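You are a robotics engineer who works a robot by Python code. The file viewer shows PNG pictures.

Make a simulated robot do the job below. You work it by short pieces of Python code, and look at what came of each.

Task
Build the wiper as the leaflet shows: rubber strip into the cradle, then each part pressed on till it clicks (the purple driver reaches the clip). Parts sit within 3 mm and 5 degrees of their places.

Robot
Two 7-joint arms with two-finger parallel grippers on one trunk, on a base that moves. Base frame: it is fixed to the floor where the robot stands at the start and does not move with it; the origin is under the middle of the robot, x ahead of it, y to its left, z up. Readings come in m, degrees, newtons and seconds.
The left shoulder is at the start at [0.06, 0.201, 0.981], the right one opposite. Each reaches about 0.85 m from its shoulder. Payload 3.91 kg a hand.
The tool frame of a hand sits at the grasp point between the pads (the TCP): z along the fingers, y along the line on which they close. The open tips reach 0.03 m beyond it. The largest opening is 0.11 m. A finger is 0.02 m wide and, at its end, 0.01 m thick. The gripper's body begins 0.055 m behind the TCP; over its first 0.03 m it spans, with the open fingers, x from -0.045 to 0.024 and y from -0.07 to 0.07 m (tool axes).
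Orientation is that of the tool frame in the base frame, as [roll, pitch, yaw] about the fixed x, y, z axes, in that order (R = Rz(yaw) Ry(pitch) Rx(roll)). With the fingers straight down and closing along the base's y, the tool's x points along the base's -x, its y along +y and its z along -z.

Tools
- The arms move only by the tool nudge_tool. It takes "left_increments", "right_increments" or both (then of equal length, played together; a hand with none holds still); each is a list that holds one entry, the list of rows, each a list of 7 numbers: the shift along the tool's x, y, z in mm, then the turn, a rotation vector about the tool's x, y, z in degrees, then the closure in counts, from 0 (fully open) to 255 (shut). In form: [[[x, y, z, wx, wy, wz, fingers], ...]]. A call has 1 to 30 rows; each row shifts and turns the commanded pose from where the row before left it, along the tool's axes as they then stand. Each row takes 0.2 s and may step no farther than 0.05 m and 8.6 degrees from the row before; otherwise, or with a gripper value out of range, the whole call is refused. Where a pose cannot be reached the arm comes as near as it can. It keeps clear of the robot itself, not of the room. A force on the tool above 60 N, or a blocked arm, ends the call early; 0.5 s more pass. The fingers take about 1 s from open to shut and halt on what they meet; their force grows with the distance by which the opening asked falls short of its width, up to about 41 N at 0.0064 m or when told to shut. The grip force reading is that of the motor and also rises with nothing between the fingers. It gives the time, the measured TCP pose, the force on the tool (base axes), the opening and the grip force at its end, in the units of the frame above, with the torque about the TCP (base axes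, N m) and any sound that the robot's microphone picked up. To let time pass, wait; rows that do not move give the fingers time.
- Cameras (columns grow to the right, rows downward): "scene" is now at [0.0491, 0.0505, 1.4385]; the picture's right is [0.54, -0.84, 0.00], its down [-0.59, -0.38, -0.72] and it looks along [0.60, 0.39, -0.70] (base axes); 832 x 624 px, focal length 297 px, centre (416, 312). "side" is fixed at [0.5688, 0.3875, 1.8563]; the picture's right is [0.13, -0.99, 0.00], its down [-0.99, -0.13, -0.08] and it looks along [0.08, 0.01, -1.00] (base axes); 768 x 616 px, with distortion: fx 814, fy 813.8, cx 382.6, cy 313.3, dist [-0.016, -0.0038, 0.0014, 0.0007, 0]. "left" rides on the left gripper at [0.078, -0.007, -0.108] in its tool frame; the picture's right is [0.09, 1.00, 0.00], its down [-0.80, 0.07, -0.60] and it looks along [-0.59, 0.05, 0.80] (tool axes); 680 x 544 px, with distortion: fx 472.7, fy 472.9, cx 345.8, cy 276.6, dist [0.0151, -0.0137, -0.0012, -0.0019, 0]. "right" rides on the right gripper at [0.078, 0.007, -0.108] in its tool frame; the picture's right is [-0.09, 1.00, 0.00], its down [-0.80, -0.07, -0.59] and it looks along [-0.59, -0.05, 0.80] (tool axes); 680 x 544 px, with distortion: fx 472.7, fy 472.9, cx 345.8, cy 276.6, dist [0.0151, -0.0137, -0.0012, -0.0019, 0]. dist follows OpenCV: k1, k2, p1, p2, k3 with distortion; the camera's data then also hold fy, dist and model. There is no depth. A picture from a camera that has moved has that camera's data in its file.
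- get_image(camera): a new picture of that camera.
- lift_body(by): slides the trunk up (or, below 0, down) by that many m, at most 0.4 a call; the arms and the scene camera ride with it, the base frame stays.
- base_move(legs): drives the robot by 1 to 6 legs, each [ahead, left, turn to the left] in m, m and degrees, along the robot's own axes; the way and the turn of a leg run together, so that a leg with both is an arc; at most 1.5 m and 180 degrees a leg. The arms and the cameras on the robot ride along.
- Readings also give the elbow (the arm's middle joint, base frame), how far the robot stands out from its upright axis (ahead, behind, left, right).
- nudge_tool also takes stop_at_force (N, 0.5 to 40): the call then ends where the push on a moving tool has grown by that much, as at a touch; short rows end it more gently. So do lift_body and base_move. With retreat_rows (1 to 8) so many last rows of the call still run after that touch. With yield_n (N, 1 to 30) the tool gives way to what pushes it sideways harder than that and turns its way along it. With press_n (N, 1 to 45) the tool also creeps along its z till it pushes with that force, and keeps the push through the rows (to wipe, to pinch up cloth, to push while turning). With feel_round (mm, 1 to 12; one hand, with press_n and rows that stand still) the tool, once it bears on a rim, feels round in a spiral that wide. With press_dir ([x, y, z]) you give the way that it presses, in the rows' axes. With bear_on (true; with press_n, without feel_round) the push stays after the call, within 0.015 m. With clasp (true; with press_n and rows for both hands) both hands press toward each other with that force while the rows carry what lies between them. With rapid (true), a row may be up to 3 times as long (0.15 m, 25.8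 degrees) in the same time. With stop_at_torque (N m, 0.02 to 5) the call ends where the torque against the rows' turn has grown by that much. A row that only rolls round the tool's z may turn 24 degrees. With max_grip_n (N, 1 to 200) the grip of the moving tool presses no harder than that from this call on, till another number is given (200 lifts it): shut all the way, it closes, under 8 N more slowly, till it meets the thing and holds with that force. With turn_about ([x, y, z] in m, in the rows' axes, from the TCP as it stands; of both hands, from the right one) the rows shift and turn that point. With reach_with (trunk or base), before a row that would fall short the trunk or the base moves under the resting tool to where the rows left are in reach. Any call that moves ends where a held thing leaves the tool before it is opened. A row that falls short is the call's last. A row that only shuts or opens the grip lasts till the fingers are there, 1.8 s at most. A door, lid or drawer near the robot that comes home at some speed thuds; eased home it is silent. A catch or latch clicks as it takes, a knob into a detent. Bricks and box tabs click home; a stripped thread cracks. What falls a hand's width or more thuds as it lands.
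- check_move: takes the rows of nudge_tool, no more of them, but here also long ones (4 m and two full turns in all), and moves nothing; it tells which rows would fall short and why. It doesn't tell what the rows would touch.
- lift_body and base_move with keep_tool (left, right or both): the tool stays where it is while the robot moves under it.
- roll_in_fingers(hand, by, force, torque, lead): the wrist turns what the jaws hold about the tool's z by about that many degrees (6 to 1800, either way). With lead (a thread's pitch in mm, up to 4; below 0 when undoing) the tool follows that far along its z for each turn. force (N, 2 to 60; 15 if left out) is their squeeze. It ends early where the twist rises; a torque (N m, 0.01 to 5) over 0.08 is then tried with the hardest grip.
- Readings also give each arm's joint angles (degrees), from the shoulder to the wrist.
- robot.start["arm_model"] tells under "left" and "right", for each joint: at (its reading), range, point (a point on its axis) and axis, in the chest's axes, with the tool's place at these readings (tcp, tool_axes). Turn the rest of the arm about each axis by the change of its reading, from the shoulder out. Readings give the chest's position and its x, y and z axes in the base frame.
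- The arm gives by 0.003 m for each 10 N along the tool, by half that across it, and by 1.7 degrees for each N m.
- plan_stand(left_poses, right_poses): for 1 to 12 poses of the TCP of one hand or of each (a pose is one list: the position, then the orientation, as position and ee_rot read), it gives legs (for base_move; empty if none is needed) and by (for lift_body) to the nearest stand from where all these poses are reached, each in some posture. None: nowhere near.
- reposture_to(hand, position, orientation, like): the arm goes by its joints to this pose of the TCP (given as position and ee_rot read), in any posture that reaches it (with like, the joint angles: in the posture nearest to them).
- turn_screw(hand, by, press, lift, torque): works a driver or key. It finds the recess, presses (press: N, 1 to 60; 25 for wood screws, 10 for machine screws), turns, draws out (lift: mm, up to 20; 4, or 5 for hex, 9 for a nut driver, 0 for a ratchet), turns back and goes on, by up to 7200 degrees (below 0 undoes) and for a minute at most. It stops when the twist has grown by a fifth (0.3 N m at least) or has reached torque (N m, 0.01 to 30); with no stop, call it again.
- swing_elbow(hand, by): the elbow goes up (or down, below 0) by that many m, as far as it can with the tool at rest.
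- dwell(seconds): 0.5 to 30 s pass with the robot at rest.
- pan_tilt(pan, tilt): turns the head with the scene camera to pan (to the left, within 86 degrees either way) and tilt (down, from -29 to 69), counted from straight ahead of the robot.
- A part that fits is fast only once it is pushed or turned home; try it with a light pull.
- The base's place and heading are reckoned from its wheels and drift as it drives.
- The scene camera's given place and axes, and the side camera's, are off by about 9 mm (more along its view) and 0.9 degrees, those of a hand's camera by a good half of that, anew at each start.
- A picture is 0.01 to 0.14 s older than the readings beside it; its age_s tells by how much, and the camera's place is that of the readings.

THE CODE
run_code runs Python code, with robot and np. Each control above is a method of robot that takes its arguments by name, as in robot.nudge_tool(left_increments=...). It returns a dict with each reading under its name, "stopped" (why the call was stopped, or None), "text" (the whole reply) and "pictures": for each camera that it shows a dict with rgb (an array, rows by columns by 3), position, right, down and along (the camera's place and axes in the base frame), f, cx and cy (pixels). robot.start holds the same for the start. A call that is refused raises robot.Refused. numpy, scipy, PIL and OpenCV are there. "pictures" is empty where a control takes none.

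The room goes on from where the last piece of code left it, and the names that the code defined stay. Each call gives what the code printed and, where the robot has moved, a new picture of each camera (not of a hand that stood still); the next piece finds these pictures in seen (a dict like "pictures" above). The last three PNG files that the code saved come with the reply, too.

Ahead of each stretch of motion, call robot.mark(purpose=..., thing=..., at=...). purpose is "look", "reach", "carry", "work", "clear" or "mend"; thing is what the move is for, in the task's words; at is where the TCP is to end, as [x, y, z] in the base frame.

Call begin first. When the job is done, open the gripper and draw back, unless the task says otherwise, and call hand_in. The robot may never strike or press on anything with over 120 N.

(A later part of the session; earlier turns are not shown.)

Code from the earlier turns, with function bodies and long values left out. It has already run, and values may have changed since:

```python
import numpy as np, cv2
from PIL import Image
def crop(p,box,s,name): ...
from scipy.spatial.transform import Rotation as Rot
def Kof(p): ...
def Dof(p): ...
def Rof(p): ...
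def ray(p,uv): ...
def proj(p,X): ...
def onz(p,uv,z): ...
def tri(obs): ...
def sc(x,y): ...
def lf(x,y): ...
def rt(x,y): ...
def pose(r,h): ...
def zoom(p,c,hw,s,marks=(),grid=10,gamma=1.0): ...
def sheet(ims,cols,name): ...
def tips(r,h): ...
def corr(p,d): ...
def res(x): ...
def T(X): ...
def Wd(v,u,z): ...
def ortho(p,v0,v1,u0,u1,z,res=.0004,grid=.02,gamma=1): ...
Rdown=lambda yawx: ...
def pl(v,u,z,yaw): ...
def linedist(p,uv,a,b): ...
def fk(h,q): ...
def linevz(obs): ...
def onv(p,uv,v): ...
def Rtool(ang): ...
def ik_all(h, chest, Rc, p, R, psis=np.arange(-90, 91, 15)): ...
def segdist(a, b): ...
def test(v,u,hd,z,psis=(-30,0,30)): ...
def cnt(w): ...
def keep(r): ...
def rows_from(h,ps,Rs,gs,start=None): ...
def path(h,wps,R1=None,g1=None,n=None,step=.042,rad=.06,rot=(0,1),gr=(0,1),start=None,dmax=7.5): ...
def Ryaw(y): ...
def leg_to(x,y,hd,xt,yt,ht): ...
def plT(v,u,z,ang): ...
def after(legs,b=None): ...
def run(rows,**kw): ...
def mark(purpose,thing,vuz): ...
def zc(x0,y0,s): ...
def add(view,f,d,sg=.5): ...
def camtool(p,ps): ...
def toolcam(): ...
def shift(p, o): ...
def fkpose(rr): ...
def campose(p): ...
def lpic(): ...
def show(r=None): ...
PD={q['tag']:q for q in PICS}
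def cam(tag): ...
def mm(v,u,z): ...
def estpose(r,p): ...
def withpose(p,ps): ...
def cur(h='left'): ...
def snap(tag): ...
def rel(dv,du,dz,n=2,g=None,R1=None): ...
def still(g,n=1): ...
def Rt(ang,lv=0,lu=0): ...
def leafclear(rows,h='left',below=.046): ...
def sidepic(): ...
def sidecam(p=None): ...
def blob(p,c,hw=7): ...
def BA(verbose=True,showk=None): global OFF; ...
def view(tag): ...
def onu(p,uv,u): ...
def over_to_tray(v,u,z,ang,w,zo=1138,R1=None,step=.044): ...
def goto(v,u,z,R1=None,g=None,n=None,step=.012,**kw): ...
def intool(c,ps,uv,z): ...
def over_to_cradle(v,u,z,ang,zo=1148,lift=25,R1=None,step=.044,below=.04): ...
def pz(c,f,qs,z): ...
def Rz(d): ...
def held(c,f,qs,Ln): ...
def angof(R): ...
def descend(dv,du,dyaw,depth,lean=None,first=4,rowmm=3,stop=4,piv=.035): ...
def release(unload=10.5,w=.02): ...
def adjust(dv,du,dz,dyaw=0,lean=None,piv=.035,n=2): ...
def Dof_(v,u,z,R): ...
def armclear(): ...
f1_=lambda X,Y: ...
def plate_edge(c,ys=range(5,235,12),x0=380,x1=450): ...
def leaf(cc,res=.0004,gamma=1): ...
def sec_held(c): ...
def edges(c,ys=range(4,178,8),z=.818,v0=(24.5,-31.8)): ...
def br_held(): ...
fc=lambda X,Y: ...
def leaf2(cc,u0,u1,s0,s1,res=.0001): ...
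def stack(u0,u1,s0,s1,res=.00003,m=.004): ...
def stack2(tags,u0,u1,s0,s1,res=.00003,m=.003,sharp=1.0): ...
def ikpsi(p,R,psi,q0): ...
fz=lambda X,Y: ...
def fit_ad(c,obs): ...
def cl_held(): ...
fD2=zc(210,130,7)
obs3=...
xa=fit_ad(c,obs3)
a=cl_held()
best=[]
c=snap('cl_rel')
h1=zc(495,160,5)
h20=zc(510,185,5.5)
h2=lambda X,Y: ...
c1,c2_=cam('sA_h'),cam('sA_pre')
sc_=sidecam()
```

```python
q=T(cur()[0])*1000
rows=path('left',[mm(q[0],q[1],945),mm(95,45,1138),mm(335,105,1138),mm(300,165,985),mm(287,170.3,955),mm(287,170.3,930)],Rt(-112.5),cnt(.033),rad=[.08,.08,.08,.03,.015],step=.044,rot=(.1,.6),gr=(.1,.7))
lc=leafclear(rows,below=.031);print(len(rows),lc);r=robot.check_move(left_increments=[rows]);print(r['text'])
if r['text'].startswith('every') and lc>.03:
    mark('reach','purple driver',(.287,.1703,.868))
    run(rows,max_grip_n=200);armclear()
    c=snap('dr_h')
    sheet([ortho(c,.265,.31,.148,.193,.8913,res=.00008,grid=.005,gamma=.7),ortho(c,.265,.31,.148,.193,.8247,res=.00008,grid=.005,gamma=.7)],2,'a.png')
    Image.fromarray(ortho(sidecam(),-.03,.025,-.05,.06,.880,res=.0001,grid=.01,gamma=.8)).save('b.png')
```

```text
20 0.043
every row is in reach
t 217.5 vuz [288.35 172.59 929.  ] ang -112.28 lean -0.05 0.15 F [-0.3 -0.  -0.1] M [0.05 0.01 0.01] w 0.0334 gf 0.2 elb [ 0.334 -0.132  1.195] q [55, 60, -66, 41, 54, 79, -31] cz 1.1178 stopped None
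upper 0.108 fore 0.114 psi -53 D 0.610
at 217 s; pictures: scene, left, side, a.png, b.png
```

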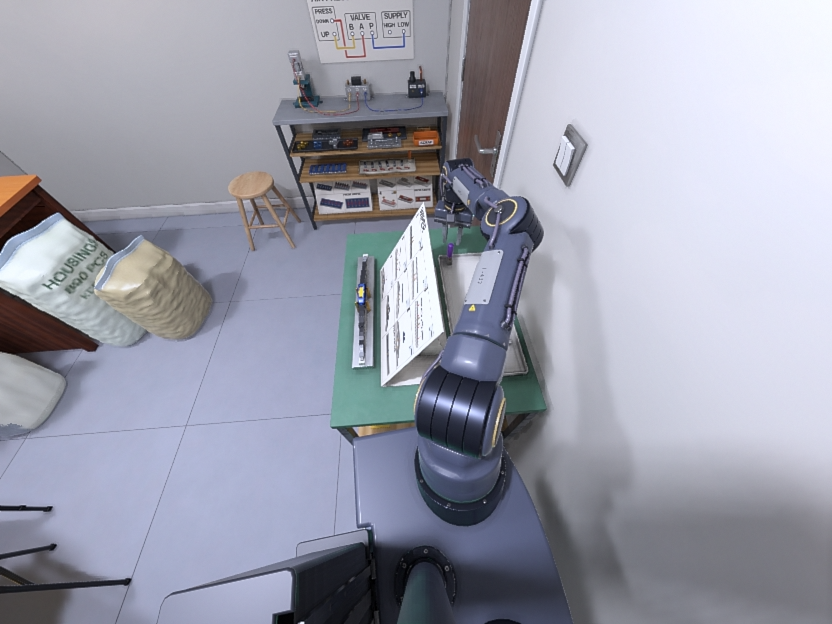

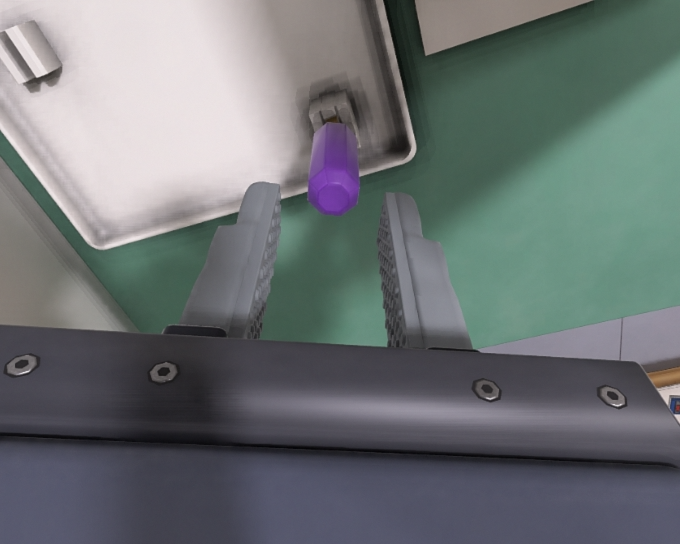

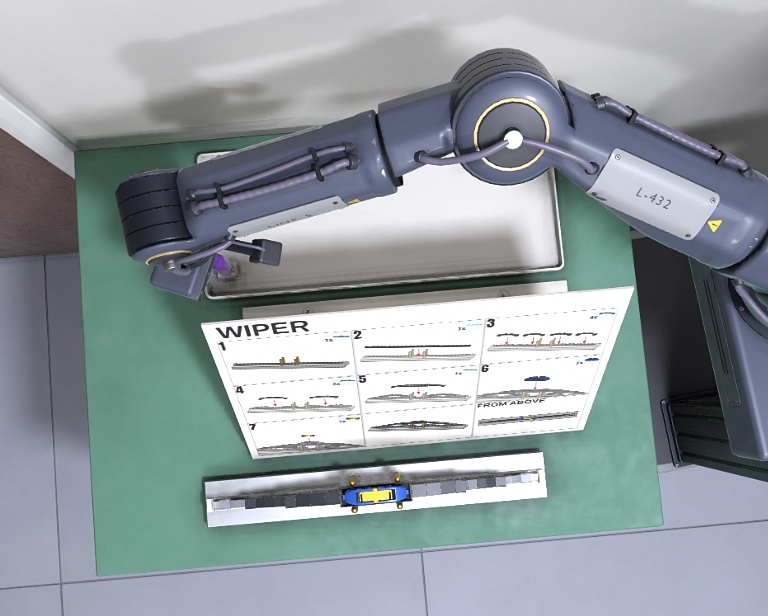

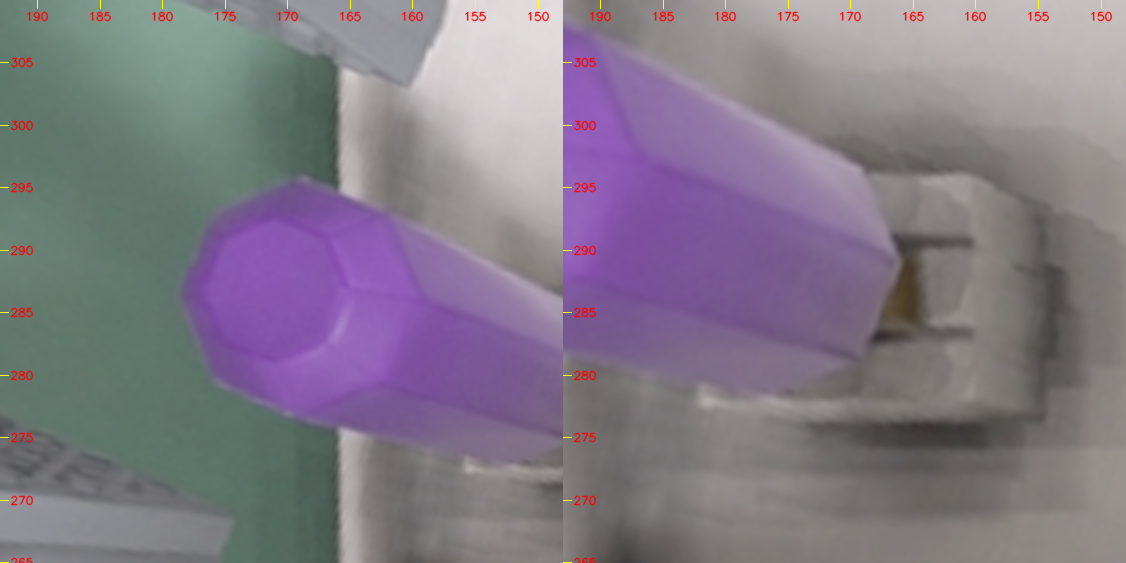

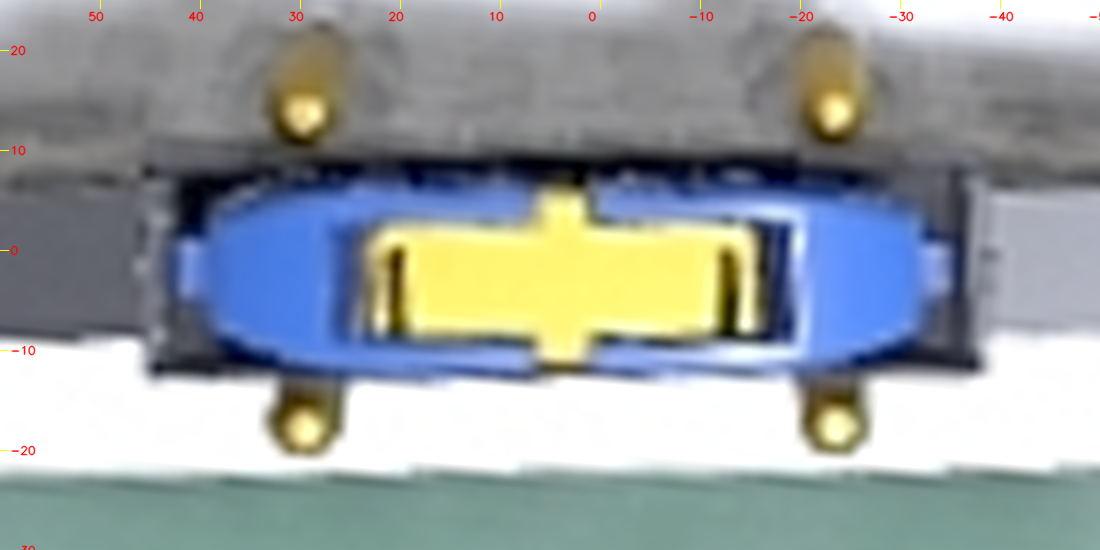

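```python
rows=rel(-1.0,-1.2,-14,n=2)+[[0,0,z_,0,0,0,cnt(.033)] for z_ in (13,13,11,7,3)]
r=run(rows);armclear()
c=snap('dr_pre')
sheet([zoom(c,(335,200),(110,140),3.5,grid=20,gamma=.7),ortho(c,.265,.31,.148,.193,.8913,res=.00008,grid=.005,gamma=.7),ortho(c,.265,.31,.148,.193,.8247,res=.00008,grid=.005,gamma=.7)],3,'a.png')
```

```text
t 219.3 vuz [286.96 171.16 868.89] ang -112.25 lean -0.05 0.14 F [-0.4 -0.2 -0.9] M [-0.01 -0.02 -0.01] w 0.0334 gf 0.0 elb [ 0.336 -0.126  1.163] q [57, 66, -66, 41, 58, 73, -32] cz 1.1197 stopped None
upper 0.099 fore 0.090 psi -54 D 0.610
at 219 s; pictures: scene, left, side
```

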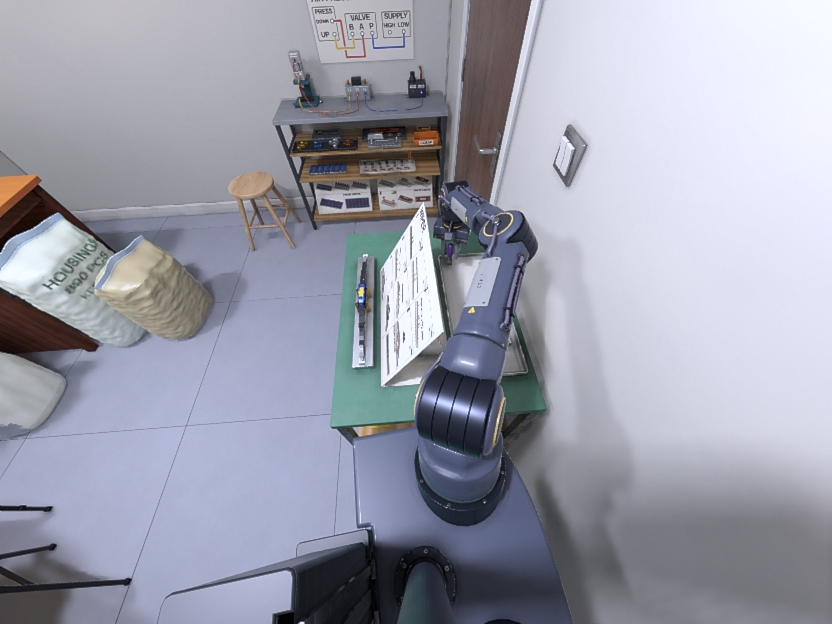

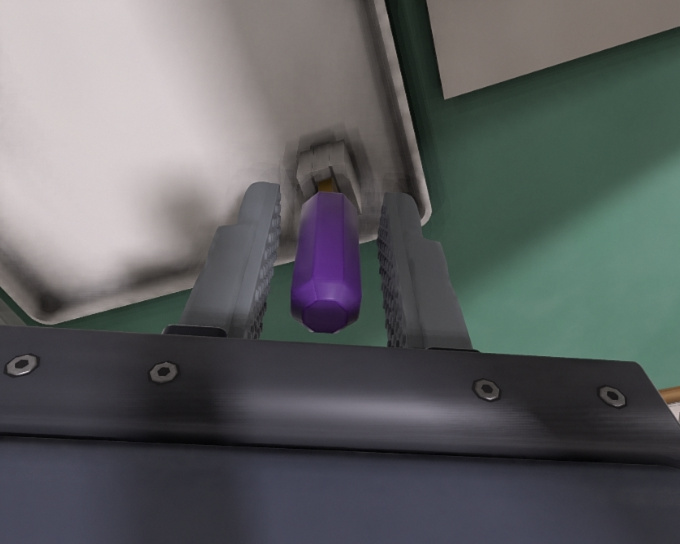

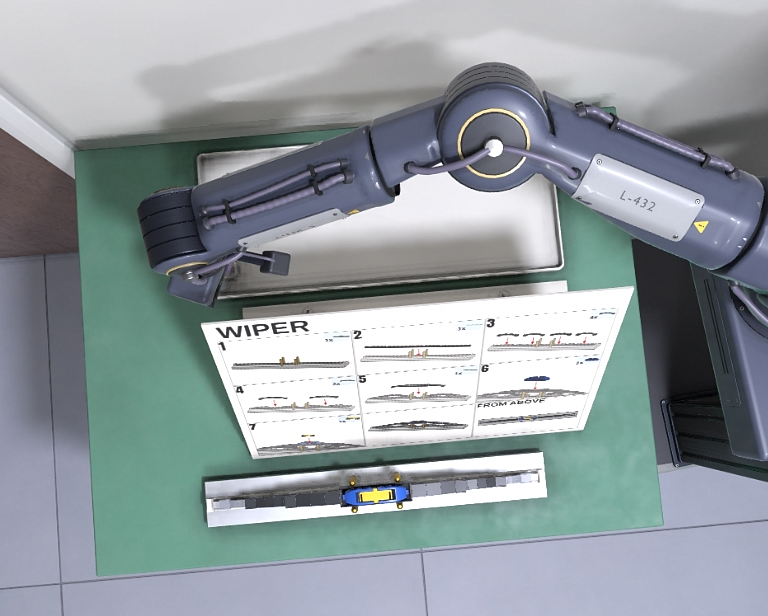

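```python
run(still(255,1))
c=snap('dr_grip')
q=T(cur()[0])*1000;Rg=cur()[1]
rows=path('left',[mm(q[0],q[1],q[2]+42),mm(305,160,985),mm(335,105,1170),mm(95,40,1170),mm(-3.3,4.5,1010),mm(-3.3,4.5,952)],Rg,rad=[.012,.03,.08,.08,.04],step=.044)
lc=leafclear(rows,below=.066);print(len(rows),lc);r=robot.check_move(left_increments=[rows]);print(r['text'])
p,R=cur()
for w in rows:
    p=p+R@np.array(w[:3])/1000;R=R@Rot.from_rotvec(w[3:6],degrees=True).as_matrix();print((T(p)*1000).round(1),end='; ')
Image.fromarray(zoom(c,(335,200),(80,100),5,grid=10,gamma=.7)).save('a.png')
```

```text
t 220.1 vuz [287.13 170.53 867.97] ang -112.25 lean -0.08 0.01 F [ 0.1  0.3 -0.4] M [ 0.01 -0.02 -0.03] w 0.0185 gf 40.7 elb [ 0.337 -0.126  1.16 ] q [57, 66, -66, 41, 58, 74, -32] cz 1.1197 stopped None
20 0.039
every row is in reach
[287.1 170.5 880.7]; [287.9 170.1 910.4]; [297.  164.7 951.5]; [305.9 157.2 992.4]; [ 312.7  145.8 1032.7]; [ 319.3  133.8 1073. ]; [ 324.4  121.5 1113.3]; [ 313.2  105.8 1150.3]; [ 278.9   90.4 1168.3]; [ 238.1   78.8 1170. ]; [ 197.1   67.7 1170. ]; [ 156.1   56.5 1169.1]; [ 116.5   45.2 1159.3]; [  82.    34.7 1137.3]; [  55.5   25.7 1105.5]; [  33.6   17.8 1070. ]; [  12.    10.  1034.2]; [ -1.3   5.2 994.4]; [ -3.3   4.5 964.7]; [ -3.3   4.5 952. ];
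at 220 s; pictures: scene, left, side, a.png
```

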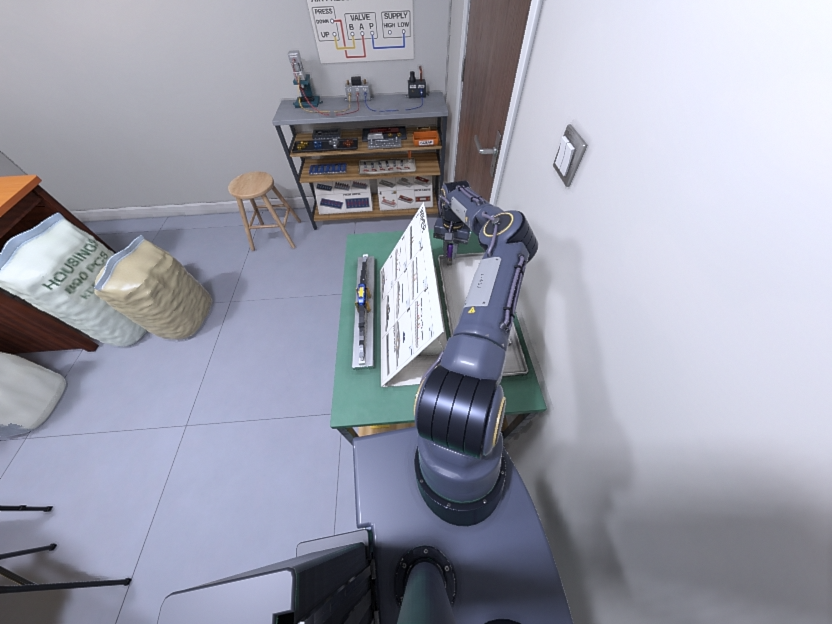

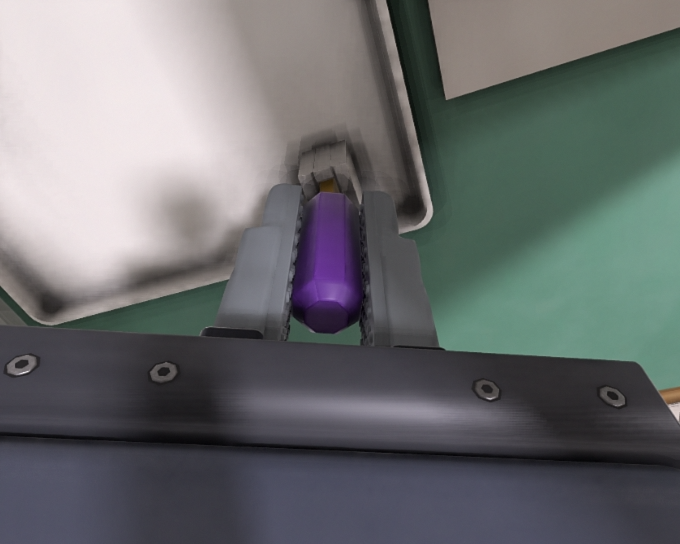

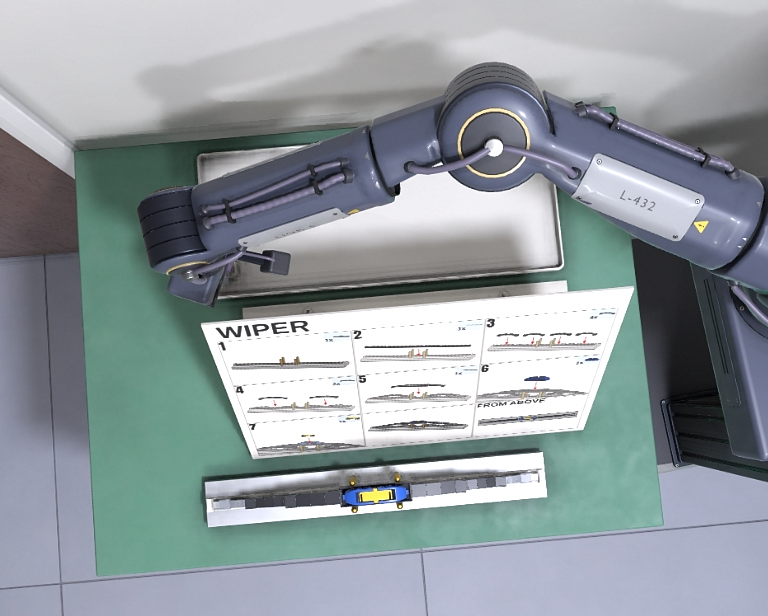

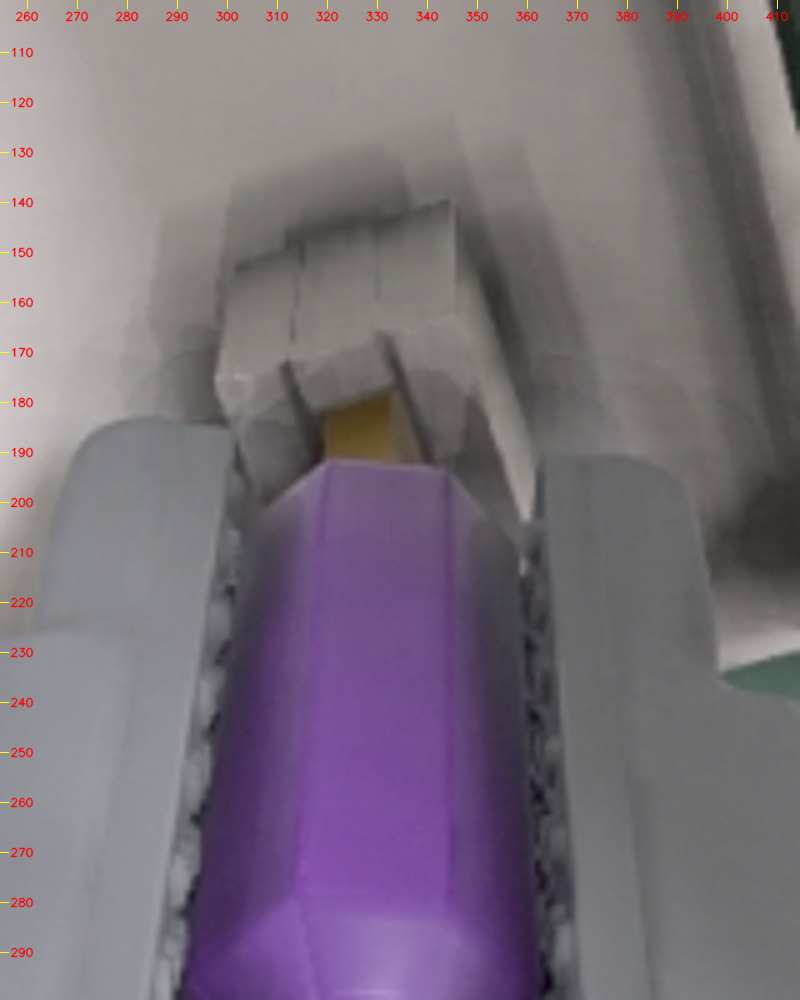

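```python
p,R=cur();q=T(p)*1000;DRG=(p.copy(),R.copy())
up=[p+[0,0,z_/1000] for z_ in (4,12,24)]
rows=rows_from('left',up,[R]*3,[255]*3)+path('left',[mm(q[0],q[1],q[2]+50),mm(305,160,985),mm(335,105,1170),mm(95,40,1170),mm(-3.3,4.5,1010),mm(-3.3,4.5,951)],R,rad=[.012,.03,.08,.08,.04],step=.044,start=(up[-1],R))
lc=leafclear(rows,below=.066);print(len(rows),lc);r=robot.check_move(left_increments=[rows]);print(r['text'])
if r['text'].startswith('every') and lc>.03:
    mark('carry','purple driver',(-.0033,.0045,.945))
    run(rows);armclear()
    c=snap('dr_c1')
    Image.fromarray(zoom(c,(335,170),(80,80),7,grid=10,gamma=.7)).save('a.png')
```

```text
22 0.039
every row is in reach
t 224.9 vuz [ -5.12   5.48 951.84] ang -112.27 lean -0.07 0.02 F [-0.2  0.3  0.2] M [-0.01 -0.01 -0.02] w 0.0185 gf 41.1 elb [ 0.242 -0.143  1.286] q [71, 41, -65, 85, 54, 65, -82] cz 1.1176 stopped None
upper 0.128 fore 0.176 psi -48 D 0.482
at 225 s; pictures: scene, left, side, a.png
```

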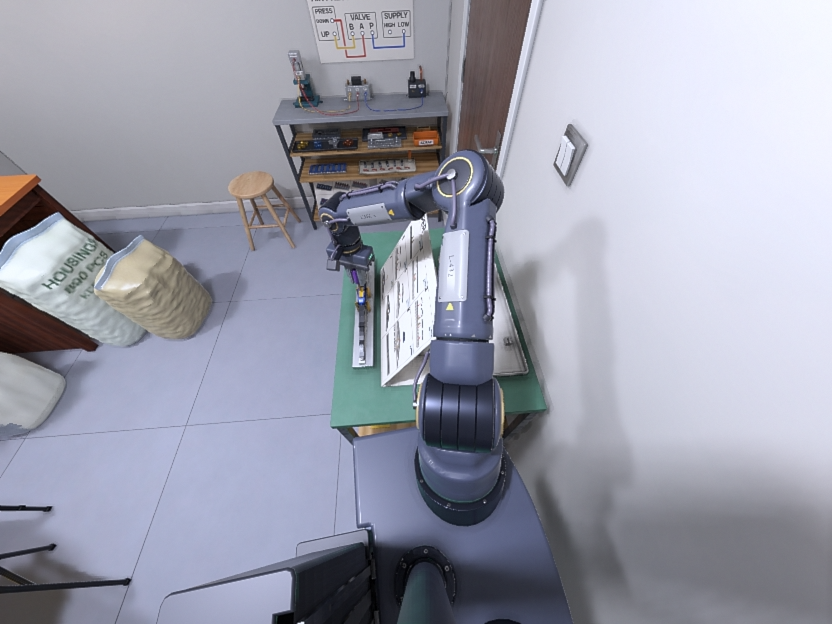

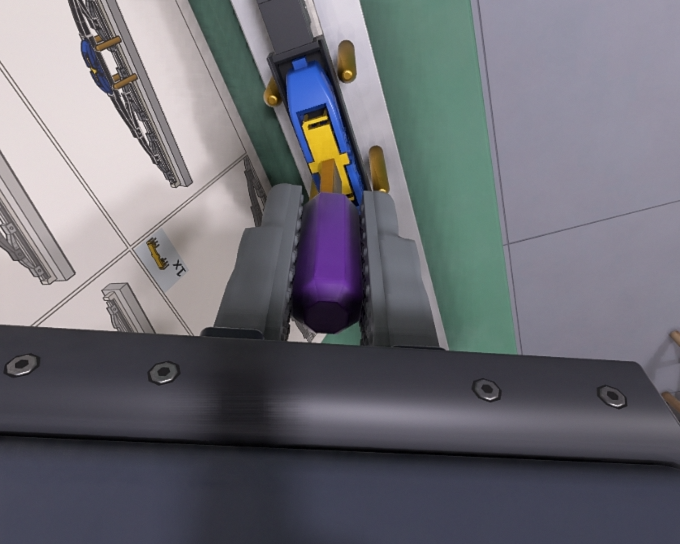

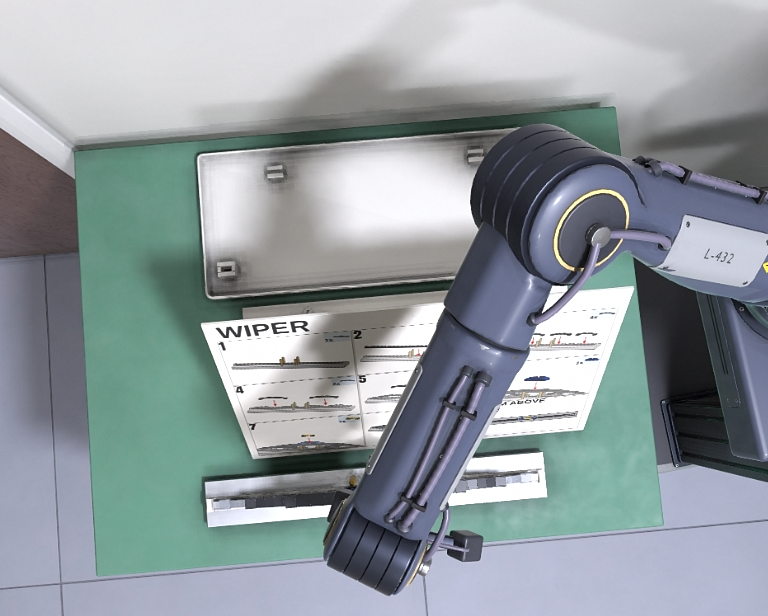

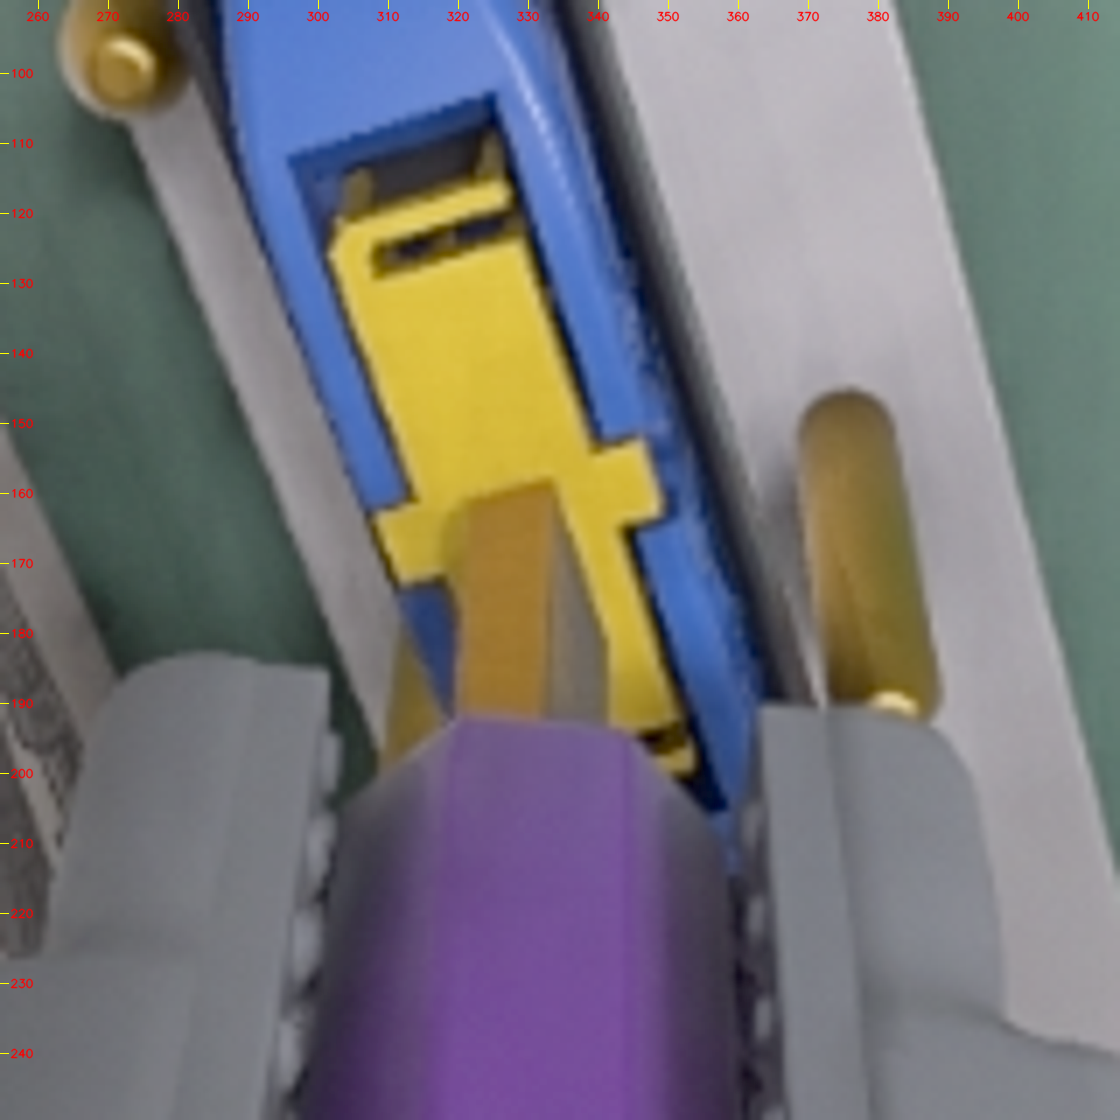

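```python
fE=zc(255,90,7);p,R=cur();zt=T(p)[2]*1000-64.8
tp=pz(c,fE,[(468,502),(553,479),(610,648)],zt);print('tip',tp.round(2).tolist(),'centre',((tp[0]+tp[2])/2).round(2))
Itip=np.array([R.T@(mm(*x)-p)*1000 for x in tp]);print('tip in tool',((Itip[0]+Itip[2])/2).round(2))
lg=pz(c,fE,[(375,512),(402,585),(645,440),(663,515)],880);print('clip',lg.round(2).tolist(),lg.mean(0).round(2))
Image.fromarray(ortho(sidecam(),.265,.31,.148,.193,.8247,res=.00008,grid=.005,gamma=.7)).save('a.png')
```

```text
tip [[-2.54, 0.4, 887.04], [-7.58, 0.54, 887.04], [-7.53, 11.41, 887.04]] centre [ -5.04   5.9  887.04]
tip in tool [-0.44  0.   64.8 ]
clip [[4.12, 2.15, 880.0], [4.16, 6.99, 880.0], [-12.46, 2.67, 880.0], [-12.11, 7.42, 880.0]] [ -4.07   4.81 880.  ]
at 225 s; pictures: a.png
```

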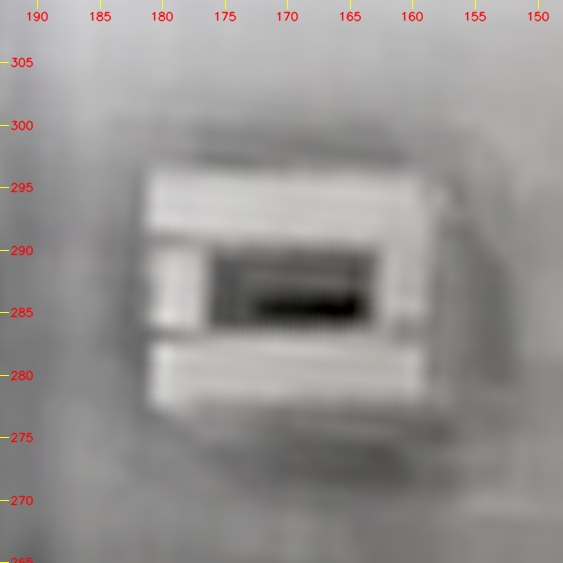

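```python
mark('work','yellow clip',(-.004,.0045,.942))
r=run(rel(.7,-.8,-5,n=3),stop_at_force=4)
r=run(still(255,7),press_n=20)
c=snap('dr_c2')
Image.fromarray(zoom(c,(335,170),(80,80),7,grid=10,gamma=.7)).save('a.png')
```

```text
t 225.9 vuz [ -2.81   3.38 946.48] ang -112.27 lean -0.13 0.07 F [ 0.9 -0.7  0.1] M [-0.01 -0.01  0.  ] w 0.0185 gf 40.9 elb [ 0.24  -0.14   1.285] q [71, 41, -64, 85, 54, 65, -82] cz 1.1176 stopped None
t 227.5 vuz [ -3.83   3.49 940.54] ang -112.18 lean 0.02 0.39 F [ 0.9 -0.6 19.8] M [-0.02 -0.12  0.02] w 0.0185 gf 40.4 elb [ 0.239 -0.136  1.282] q [72, 42, -64, 85, 55, 64, -82] cz 1.118 stopped None
   >> heard: snap
at 228 s; pictures: scene, left, side, a.png
```

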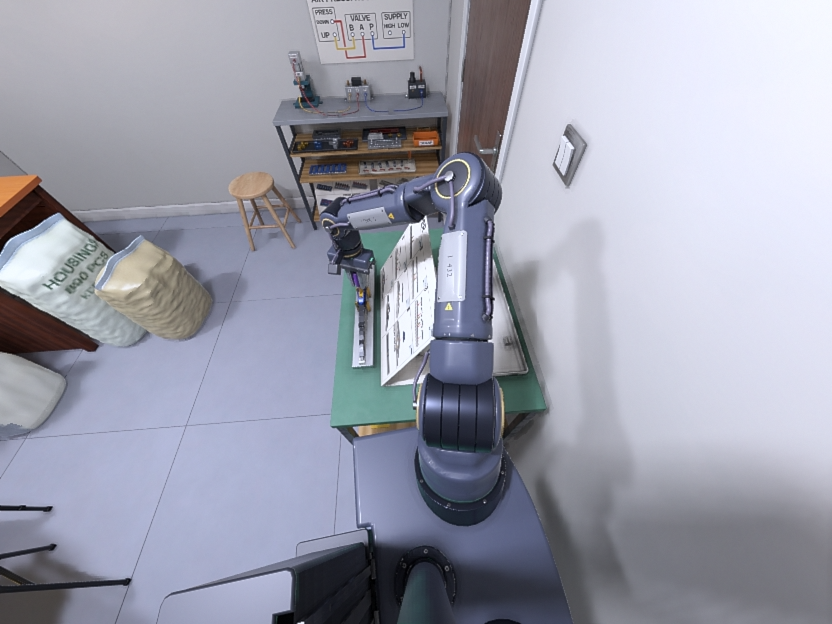

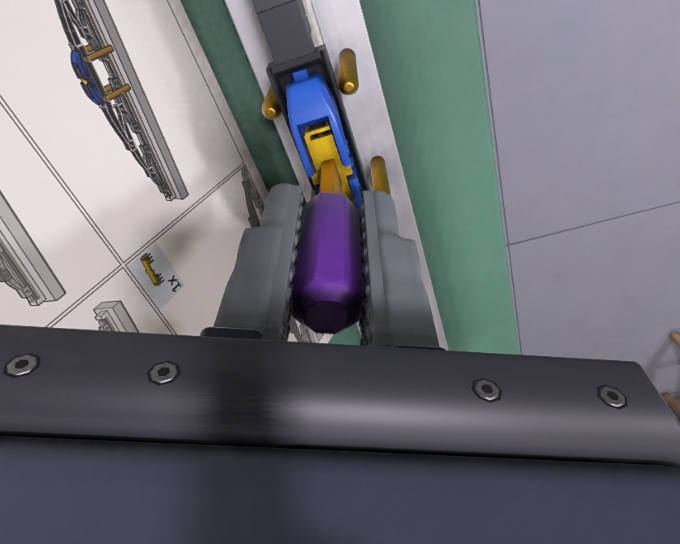

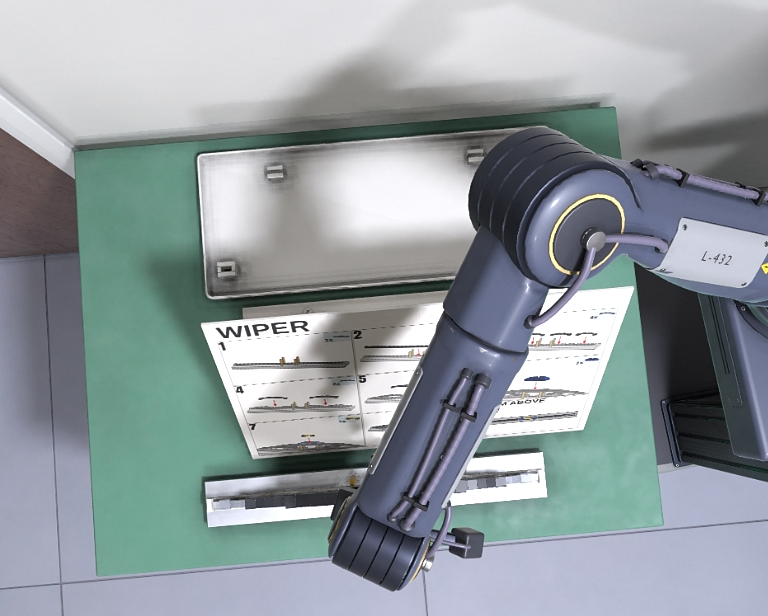

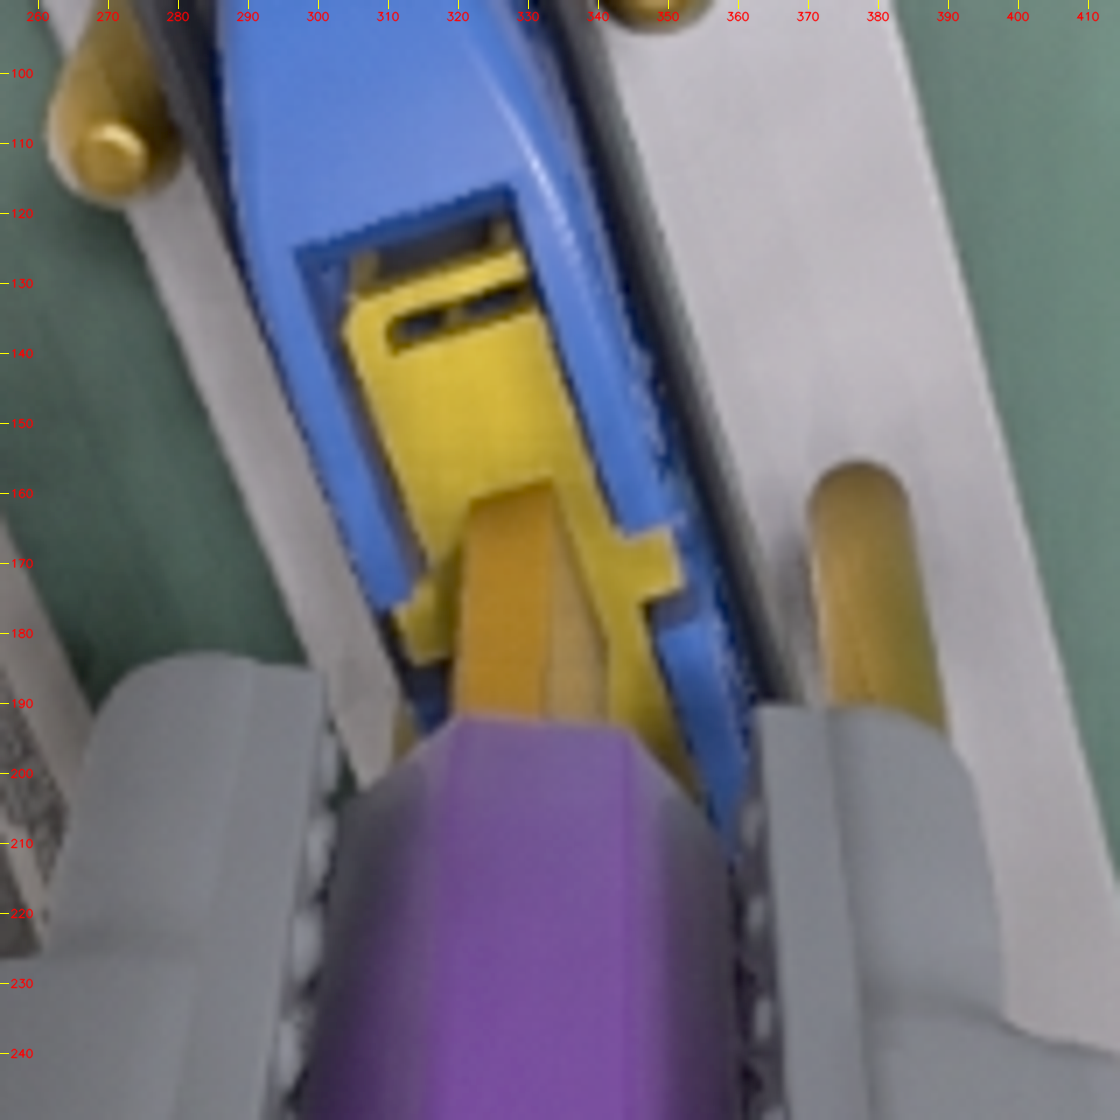

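```python
p,R=cur();q=T(p)*1000
rows=[[0,0,-10,0,0,0,255]]+path('left',[mm(q[0],q[1],985),mm(95,40,1172),mm(335,105,1172),mm(305,160,990),mm(287.1,170.4,935),mm(287.1,170.4,897)],DRG[1],rad=[.04,.08,.08,.03,.015],step=.044)
lc=leafclear(rows[1:],below=.066);print(len(rows),lc);r=robot.check_move(left_increments=[rows]);print(r['text'])
if r['text'].startswith('every') and lc>.03:
    mark('carry','purple driver',(.2871,.1705,.868))
    run(rows);armclear()
    c=snap('dr_b1')
    sheet([zoom(c,(330,160),(55,55),8,grid=10,gamma=.7),zoom(cam('dr_grip'),(330,180),(55,55),8,grid=10,gamma=.7)],2,'a.png')
    Image.fromarray(ortho(sidecam(),-.045,.04,-.215,.22,.860,res=.00025,grid=.01,gamma=.8)).save('b.png')
```

```text
20 0.041
every row is in reach
t 232.0 vuz [287.8  169.76 895.61] ang -112.20 lean -0.07 -0.19 F [-0.7  0.1 -0.1] M [ 0.    0.06 -0.03] w 0.0185 gf 41.5 elb [ 0.336 -0.13   1.179] q [56, 63, -66, 42, 56, 76, -32] cz 1.119 stopped None
upper 0.104 fore 0.097 psi -53 D 0.608
at 232 s; pictures: scene, left, side, a.png, b.png
```

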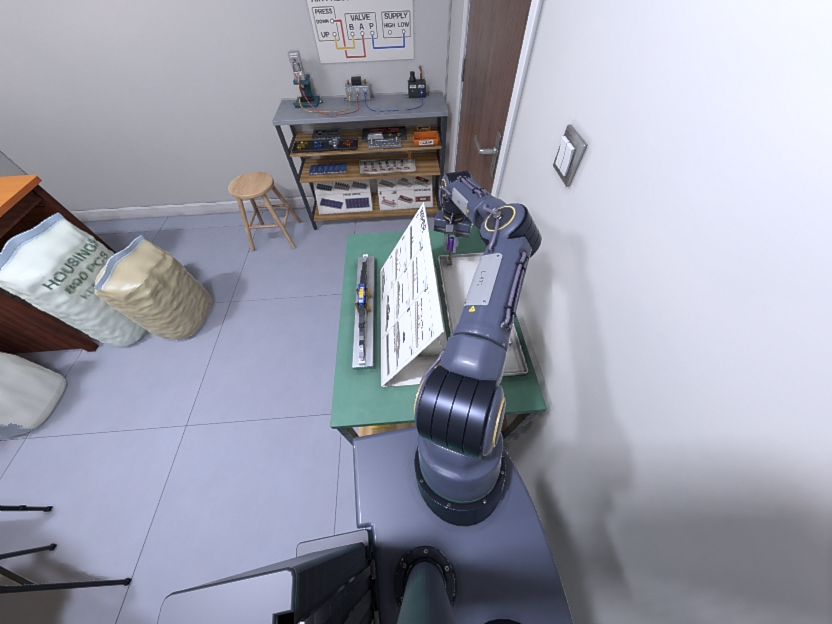

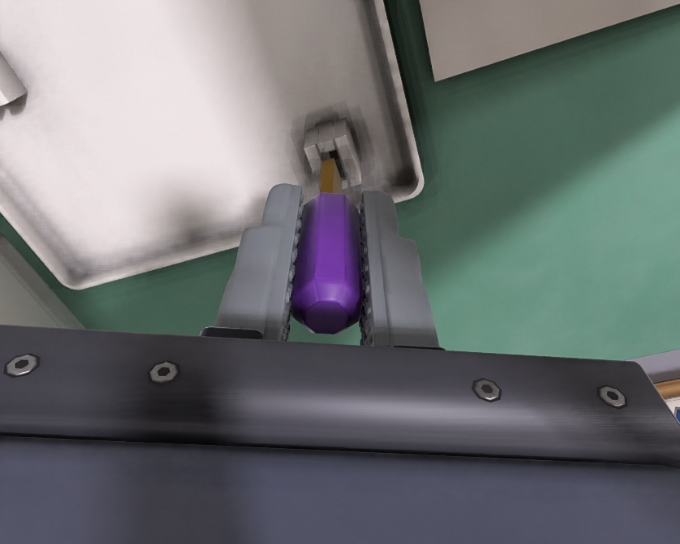

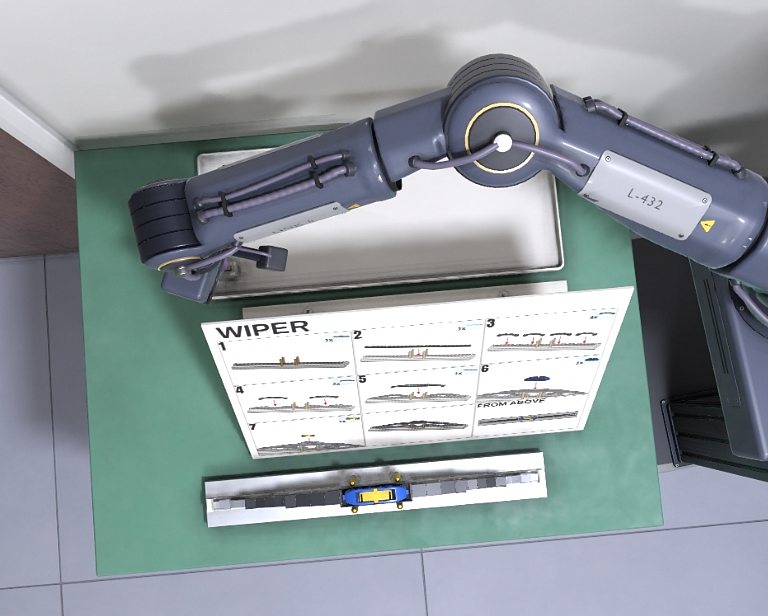

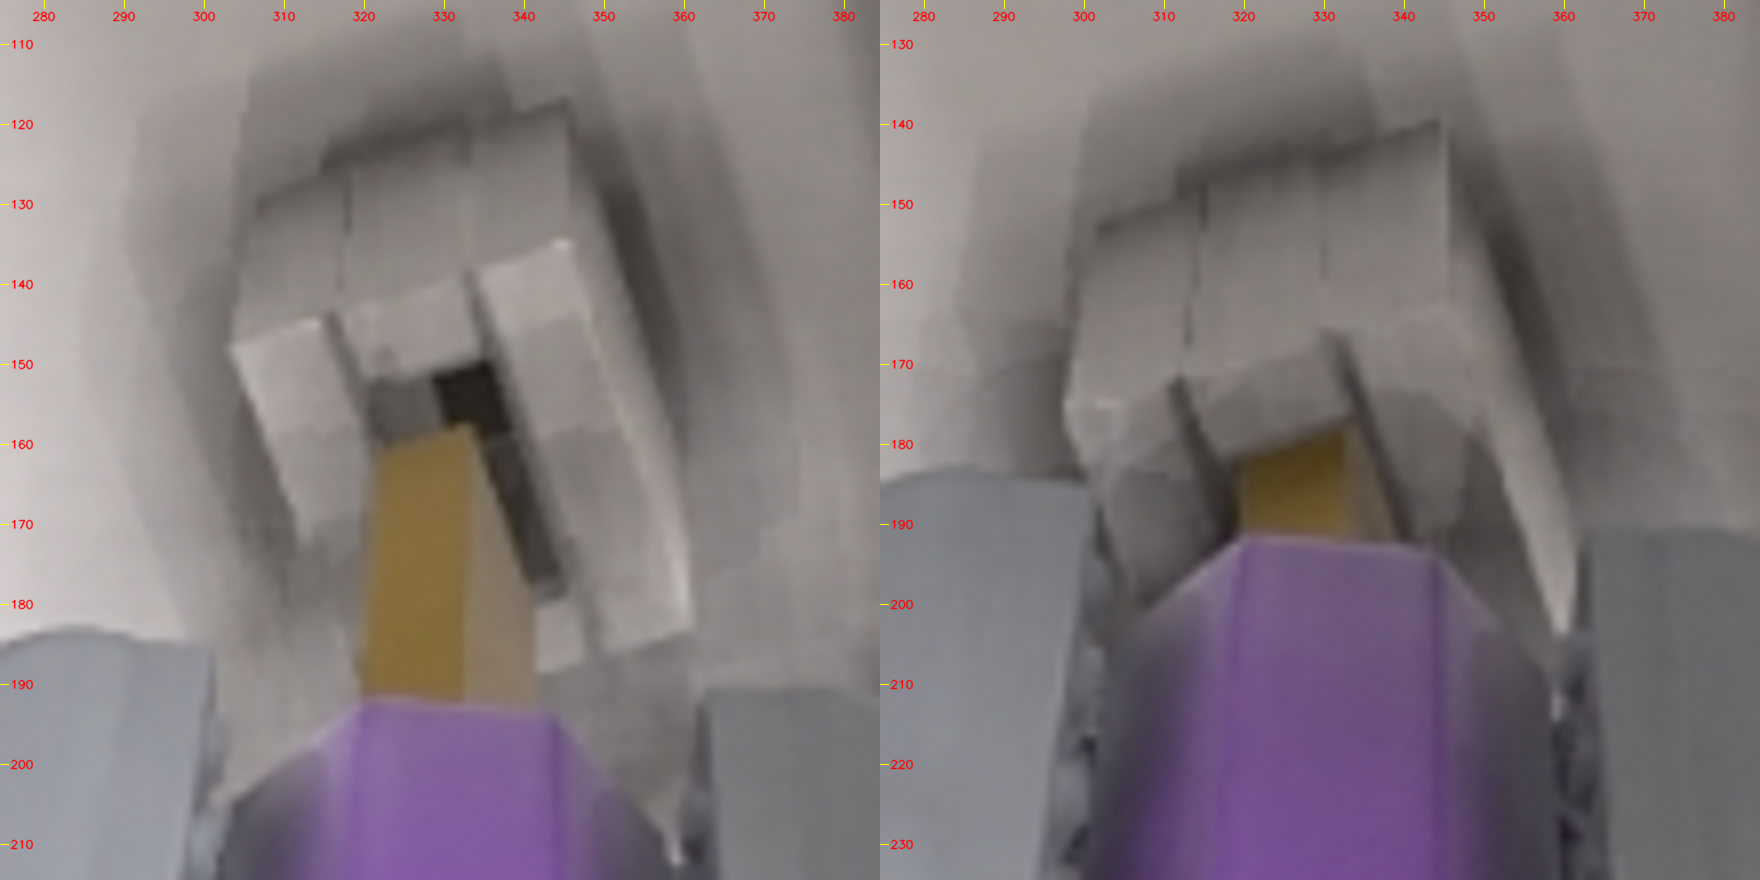

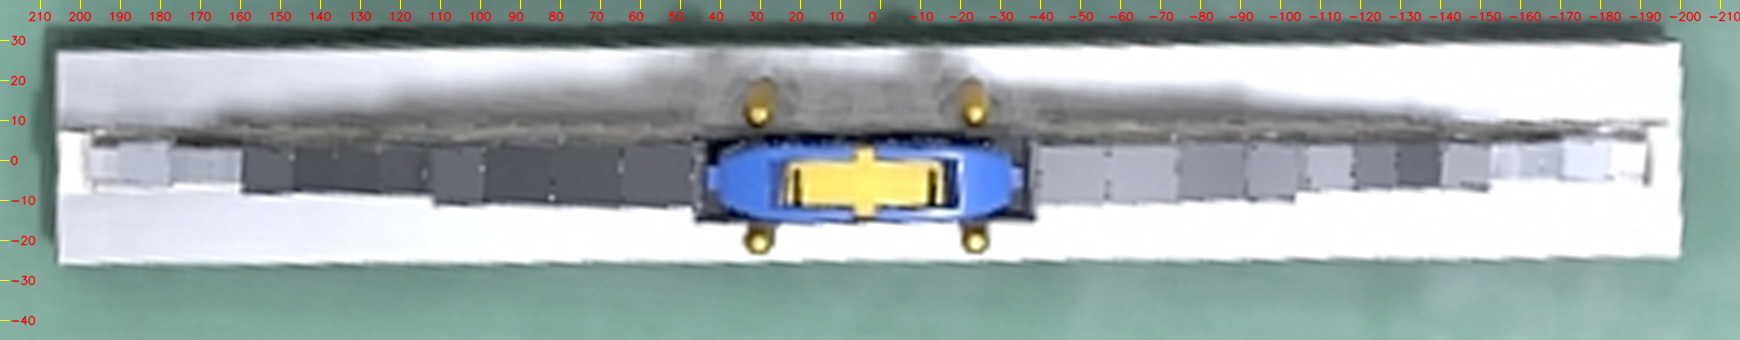

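```python
fH=zc(275,105,8);p,R=cur()
tp=pz(c,fH,[(376,448),(470,424),(537,590)],T(p)[2]*1000-64.8);print('tip',tp.round(2).tolist(),((tp[0]+tp[2])/2).round(2))
sl=pz(c,fH,[(368,385),(490,358),(567,595)],824.7);print('slot',sl.round(2).tolist(),((sl[0]+sl[2])/2).round(2))
ho=pz(c,fH,[(232,347),(570,240),(692,628)],824.7);print('holder',ho.round(2).tolist(),((ho[0]+ho[2])/2).round(2))
fG0=zc(275,125,8);fG=lambda X,Y:fG0(X-880,Y);cg=cam('dr_grip')
print('at grip: holder',pz(cg,fG,[(1065,402),(1450,300)],824.7).round(2).tolist(),'tip',T(DRG[0]+DRG[1]@((Itip[0]+Itip[2])/2000))*1000)
```

```text
tip [[290.23, 164.19, 830.81], [285.38, 164.39, 830.81], [284.88, 173.83, 830.81]] [287.55 169.01 830.81]
slot [[290.56, 163.28, 824.7], [284.19, 163.76, 824.7], [284.3, 177.3, 824.7]] [287.43 170.29 824.7 ]
holder [[296.47, 159.36, 824.7], [278.52, 159.16, 824.7], [278.52, 181.08, 824.7]] [287.5  170.22 824.7 ]
at grip: holder [[295.75, 159.18, 824.7], [277.96, 159.71, 824.7]] tip [287.2093 170.9449 803.1709]
at 232 s; pictures: none, as the robot has not moved
```

```python
r=descend(-.15,.35,0,28.3,first=4,rowmm=5,stop=3)
c=snap('dr_b2')
sheet([zoom(c,(330,180),(55,55),8,grid=10,gamma=.7),zoom(cam('dr_grip'),(330,180),(55,55),8,grid=10,gamma=.7)],2,'a.png')
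```

```text
t 234.2 vuz [286.65 170.44 868.79] ang -112.26 lean -0.15 -0.27 F [-1.1  0.4  0.8] M [0. 0. 0.] w 0.0185 gf 41.3 elb [ 0.332 -0.122  1.163] q [57, 65, -64, 41, 56, 74, -31] cz 1.119 stopped stopped in row 7 (left hand): the force on the tool changed by as much as was asked; the commanded pose now lies on the row's line, as far along as the tool got
   >> stopped in row 7 (left hand): the force on the tool changed by as much as was asked; the commanded pose now lies on the row's line, as far along as the tool got
at 234 s; pictures: scene, left, side, a.png
```

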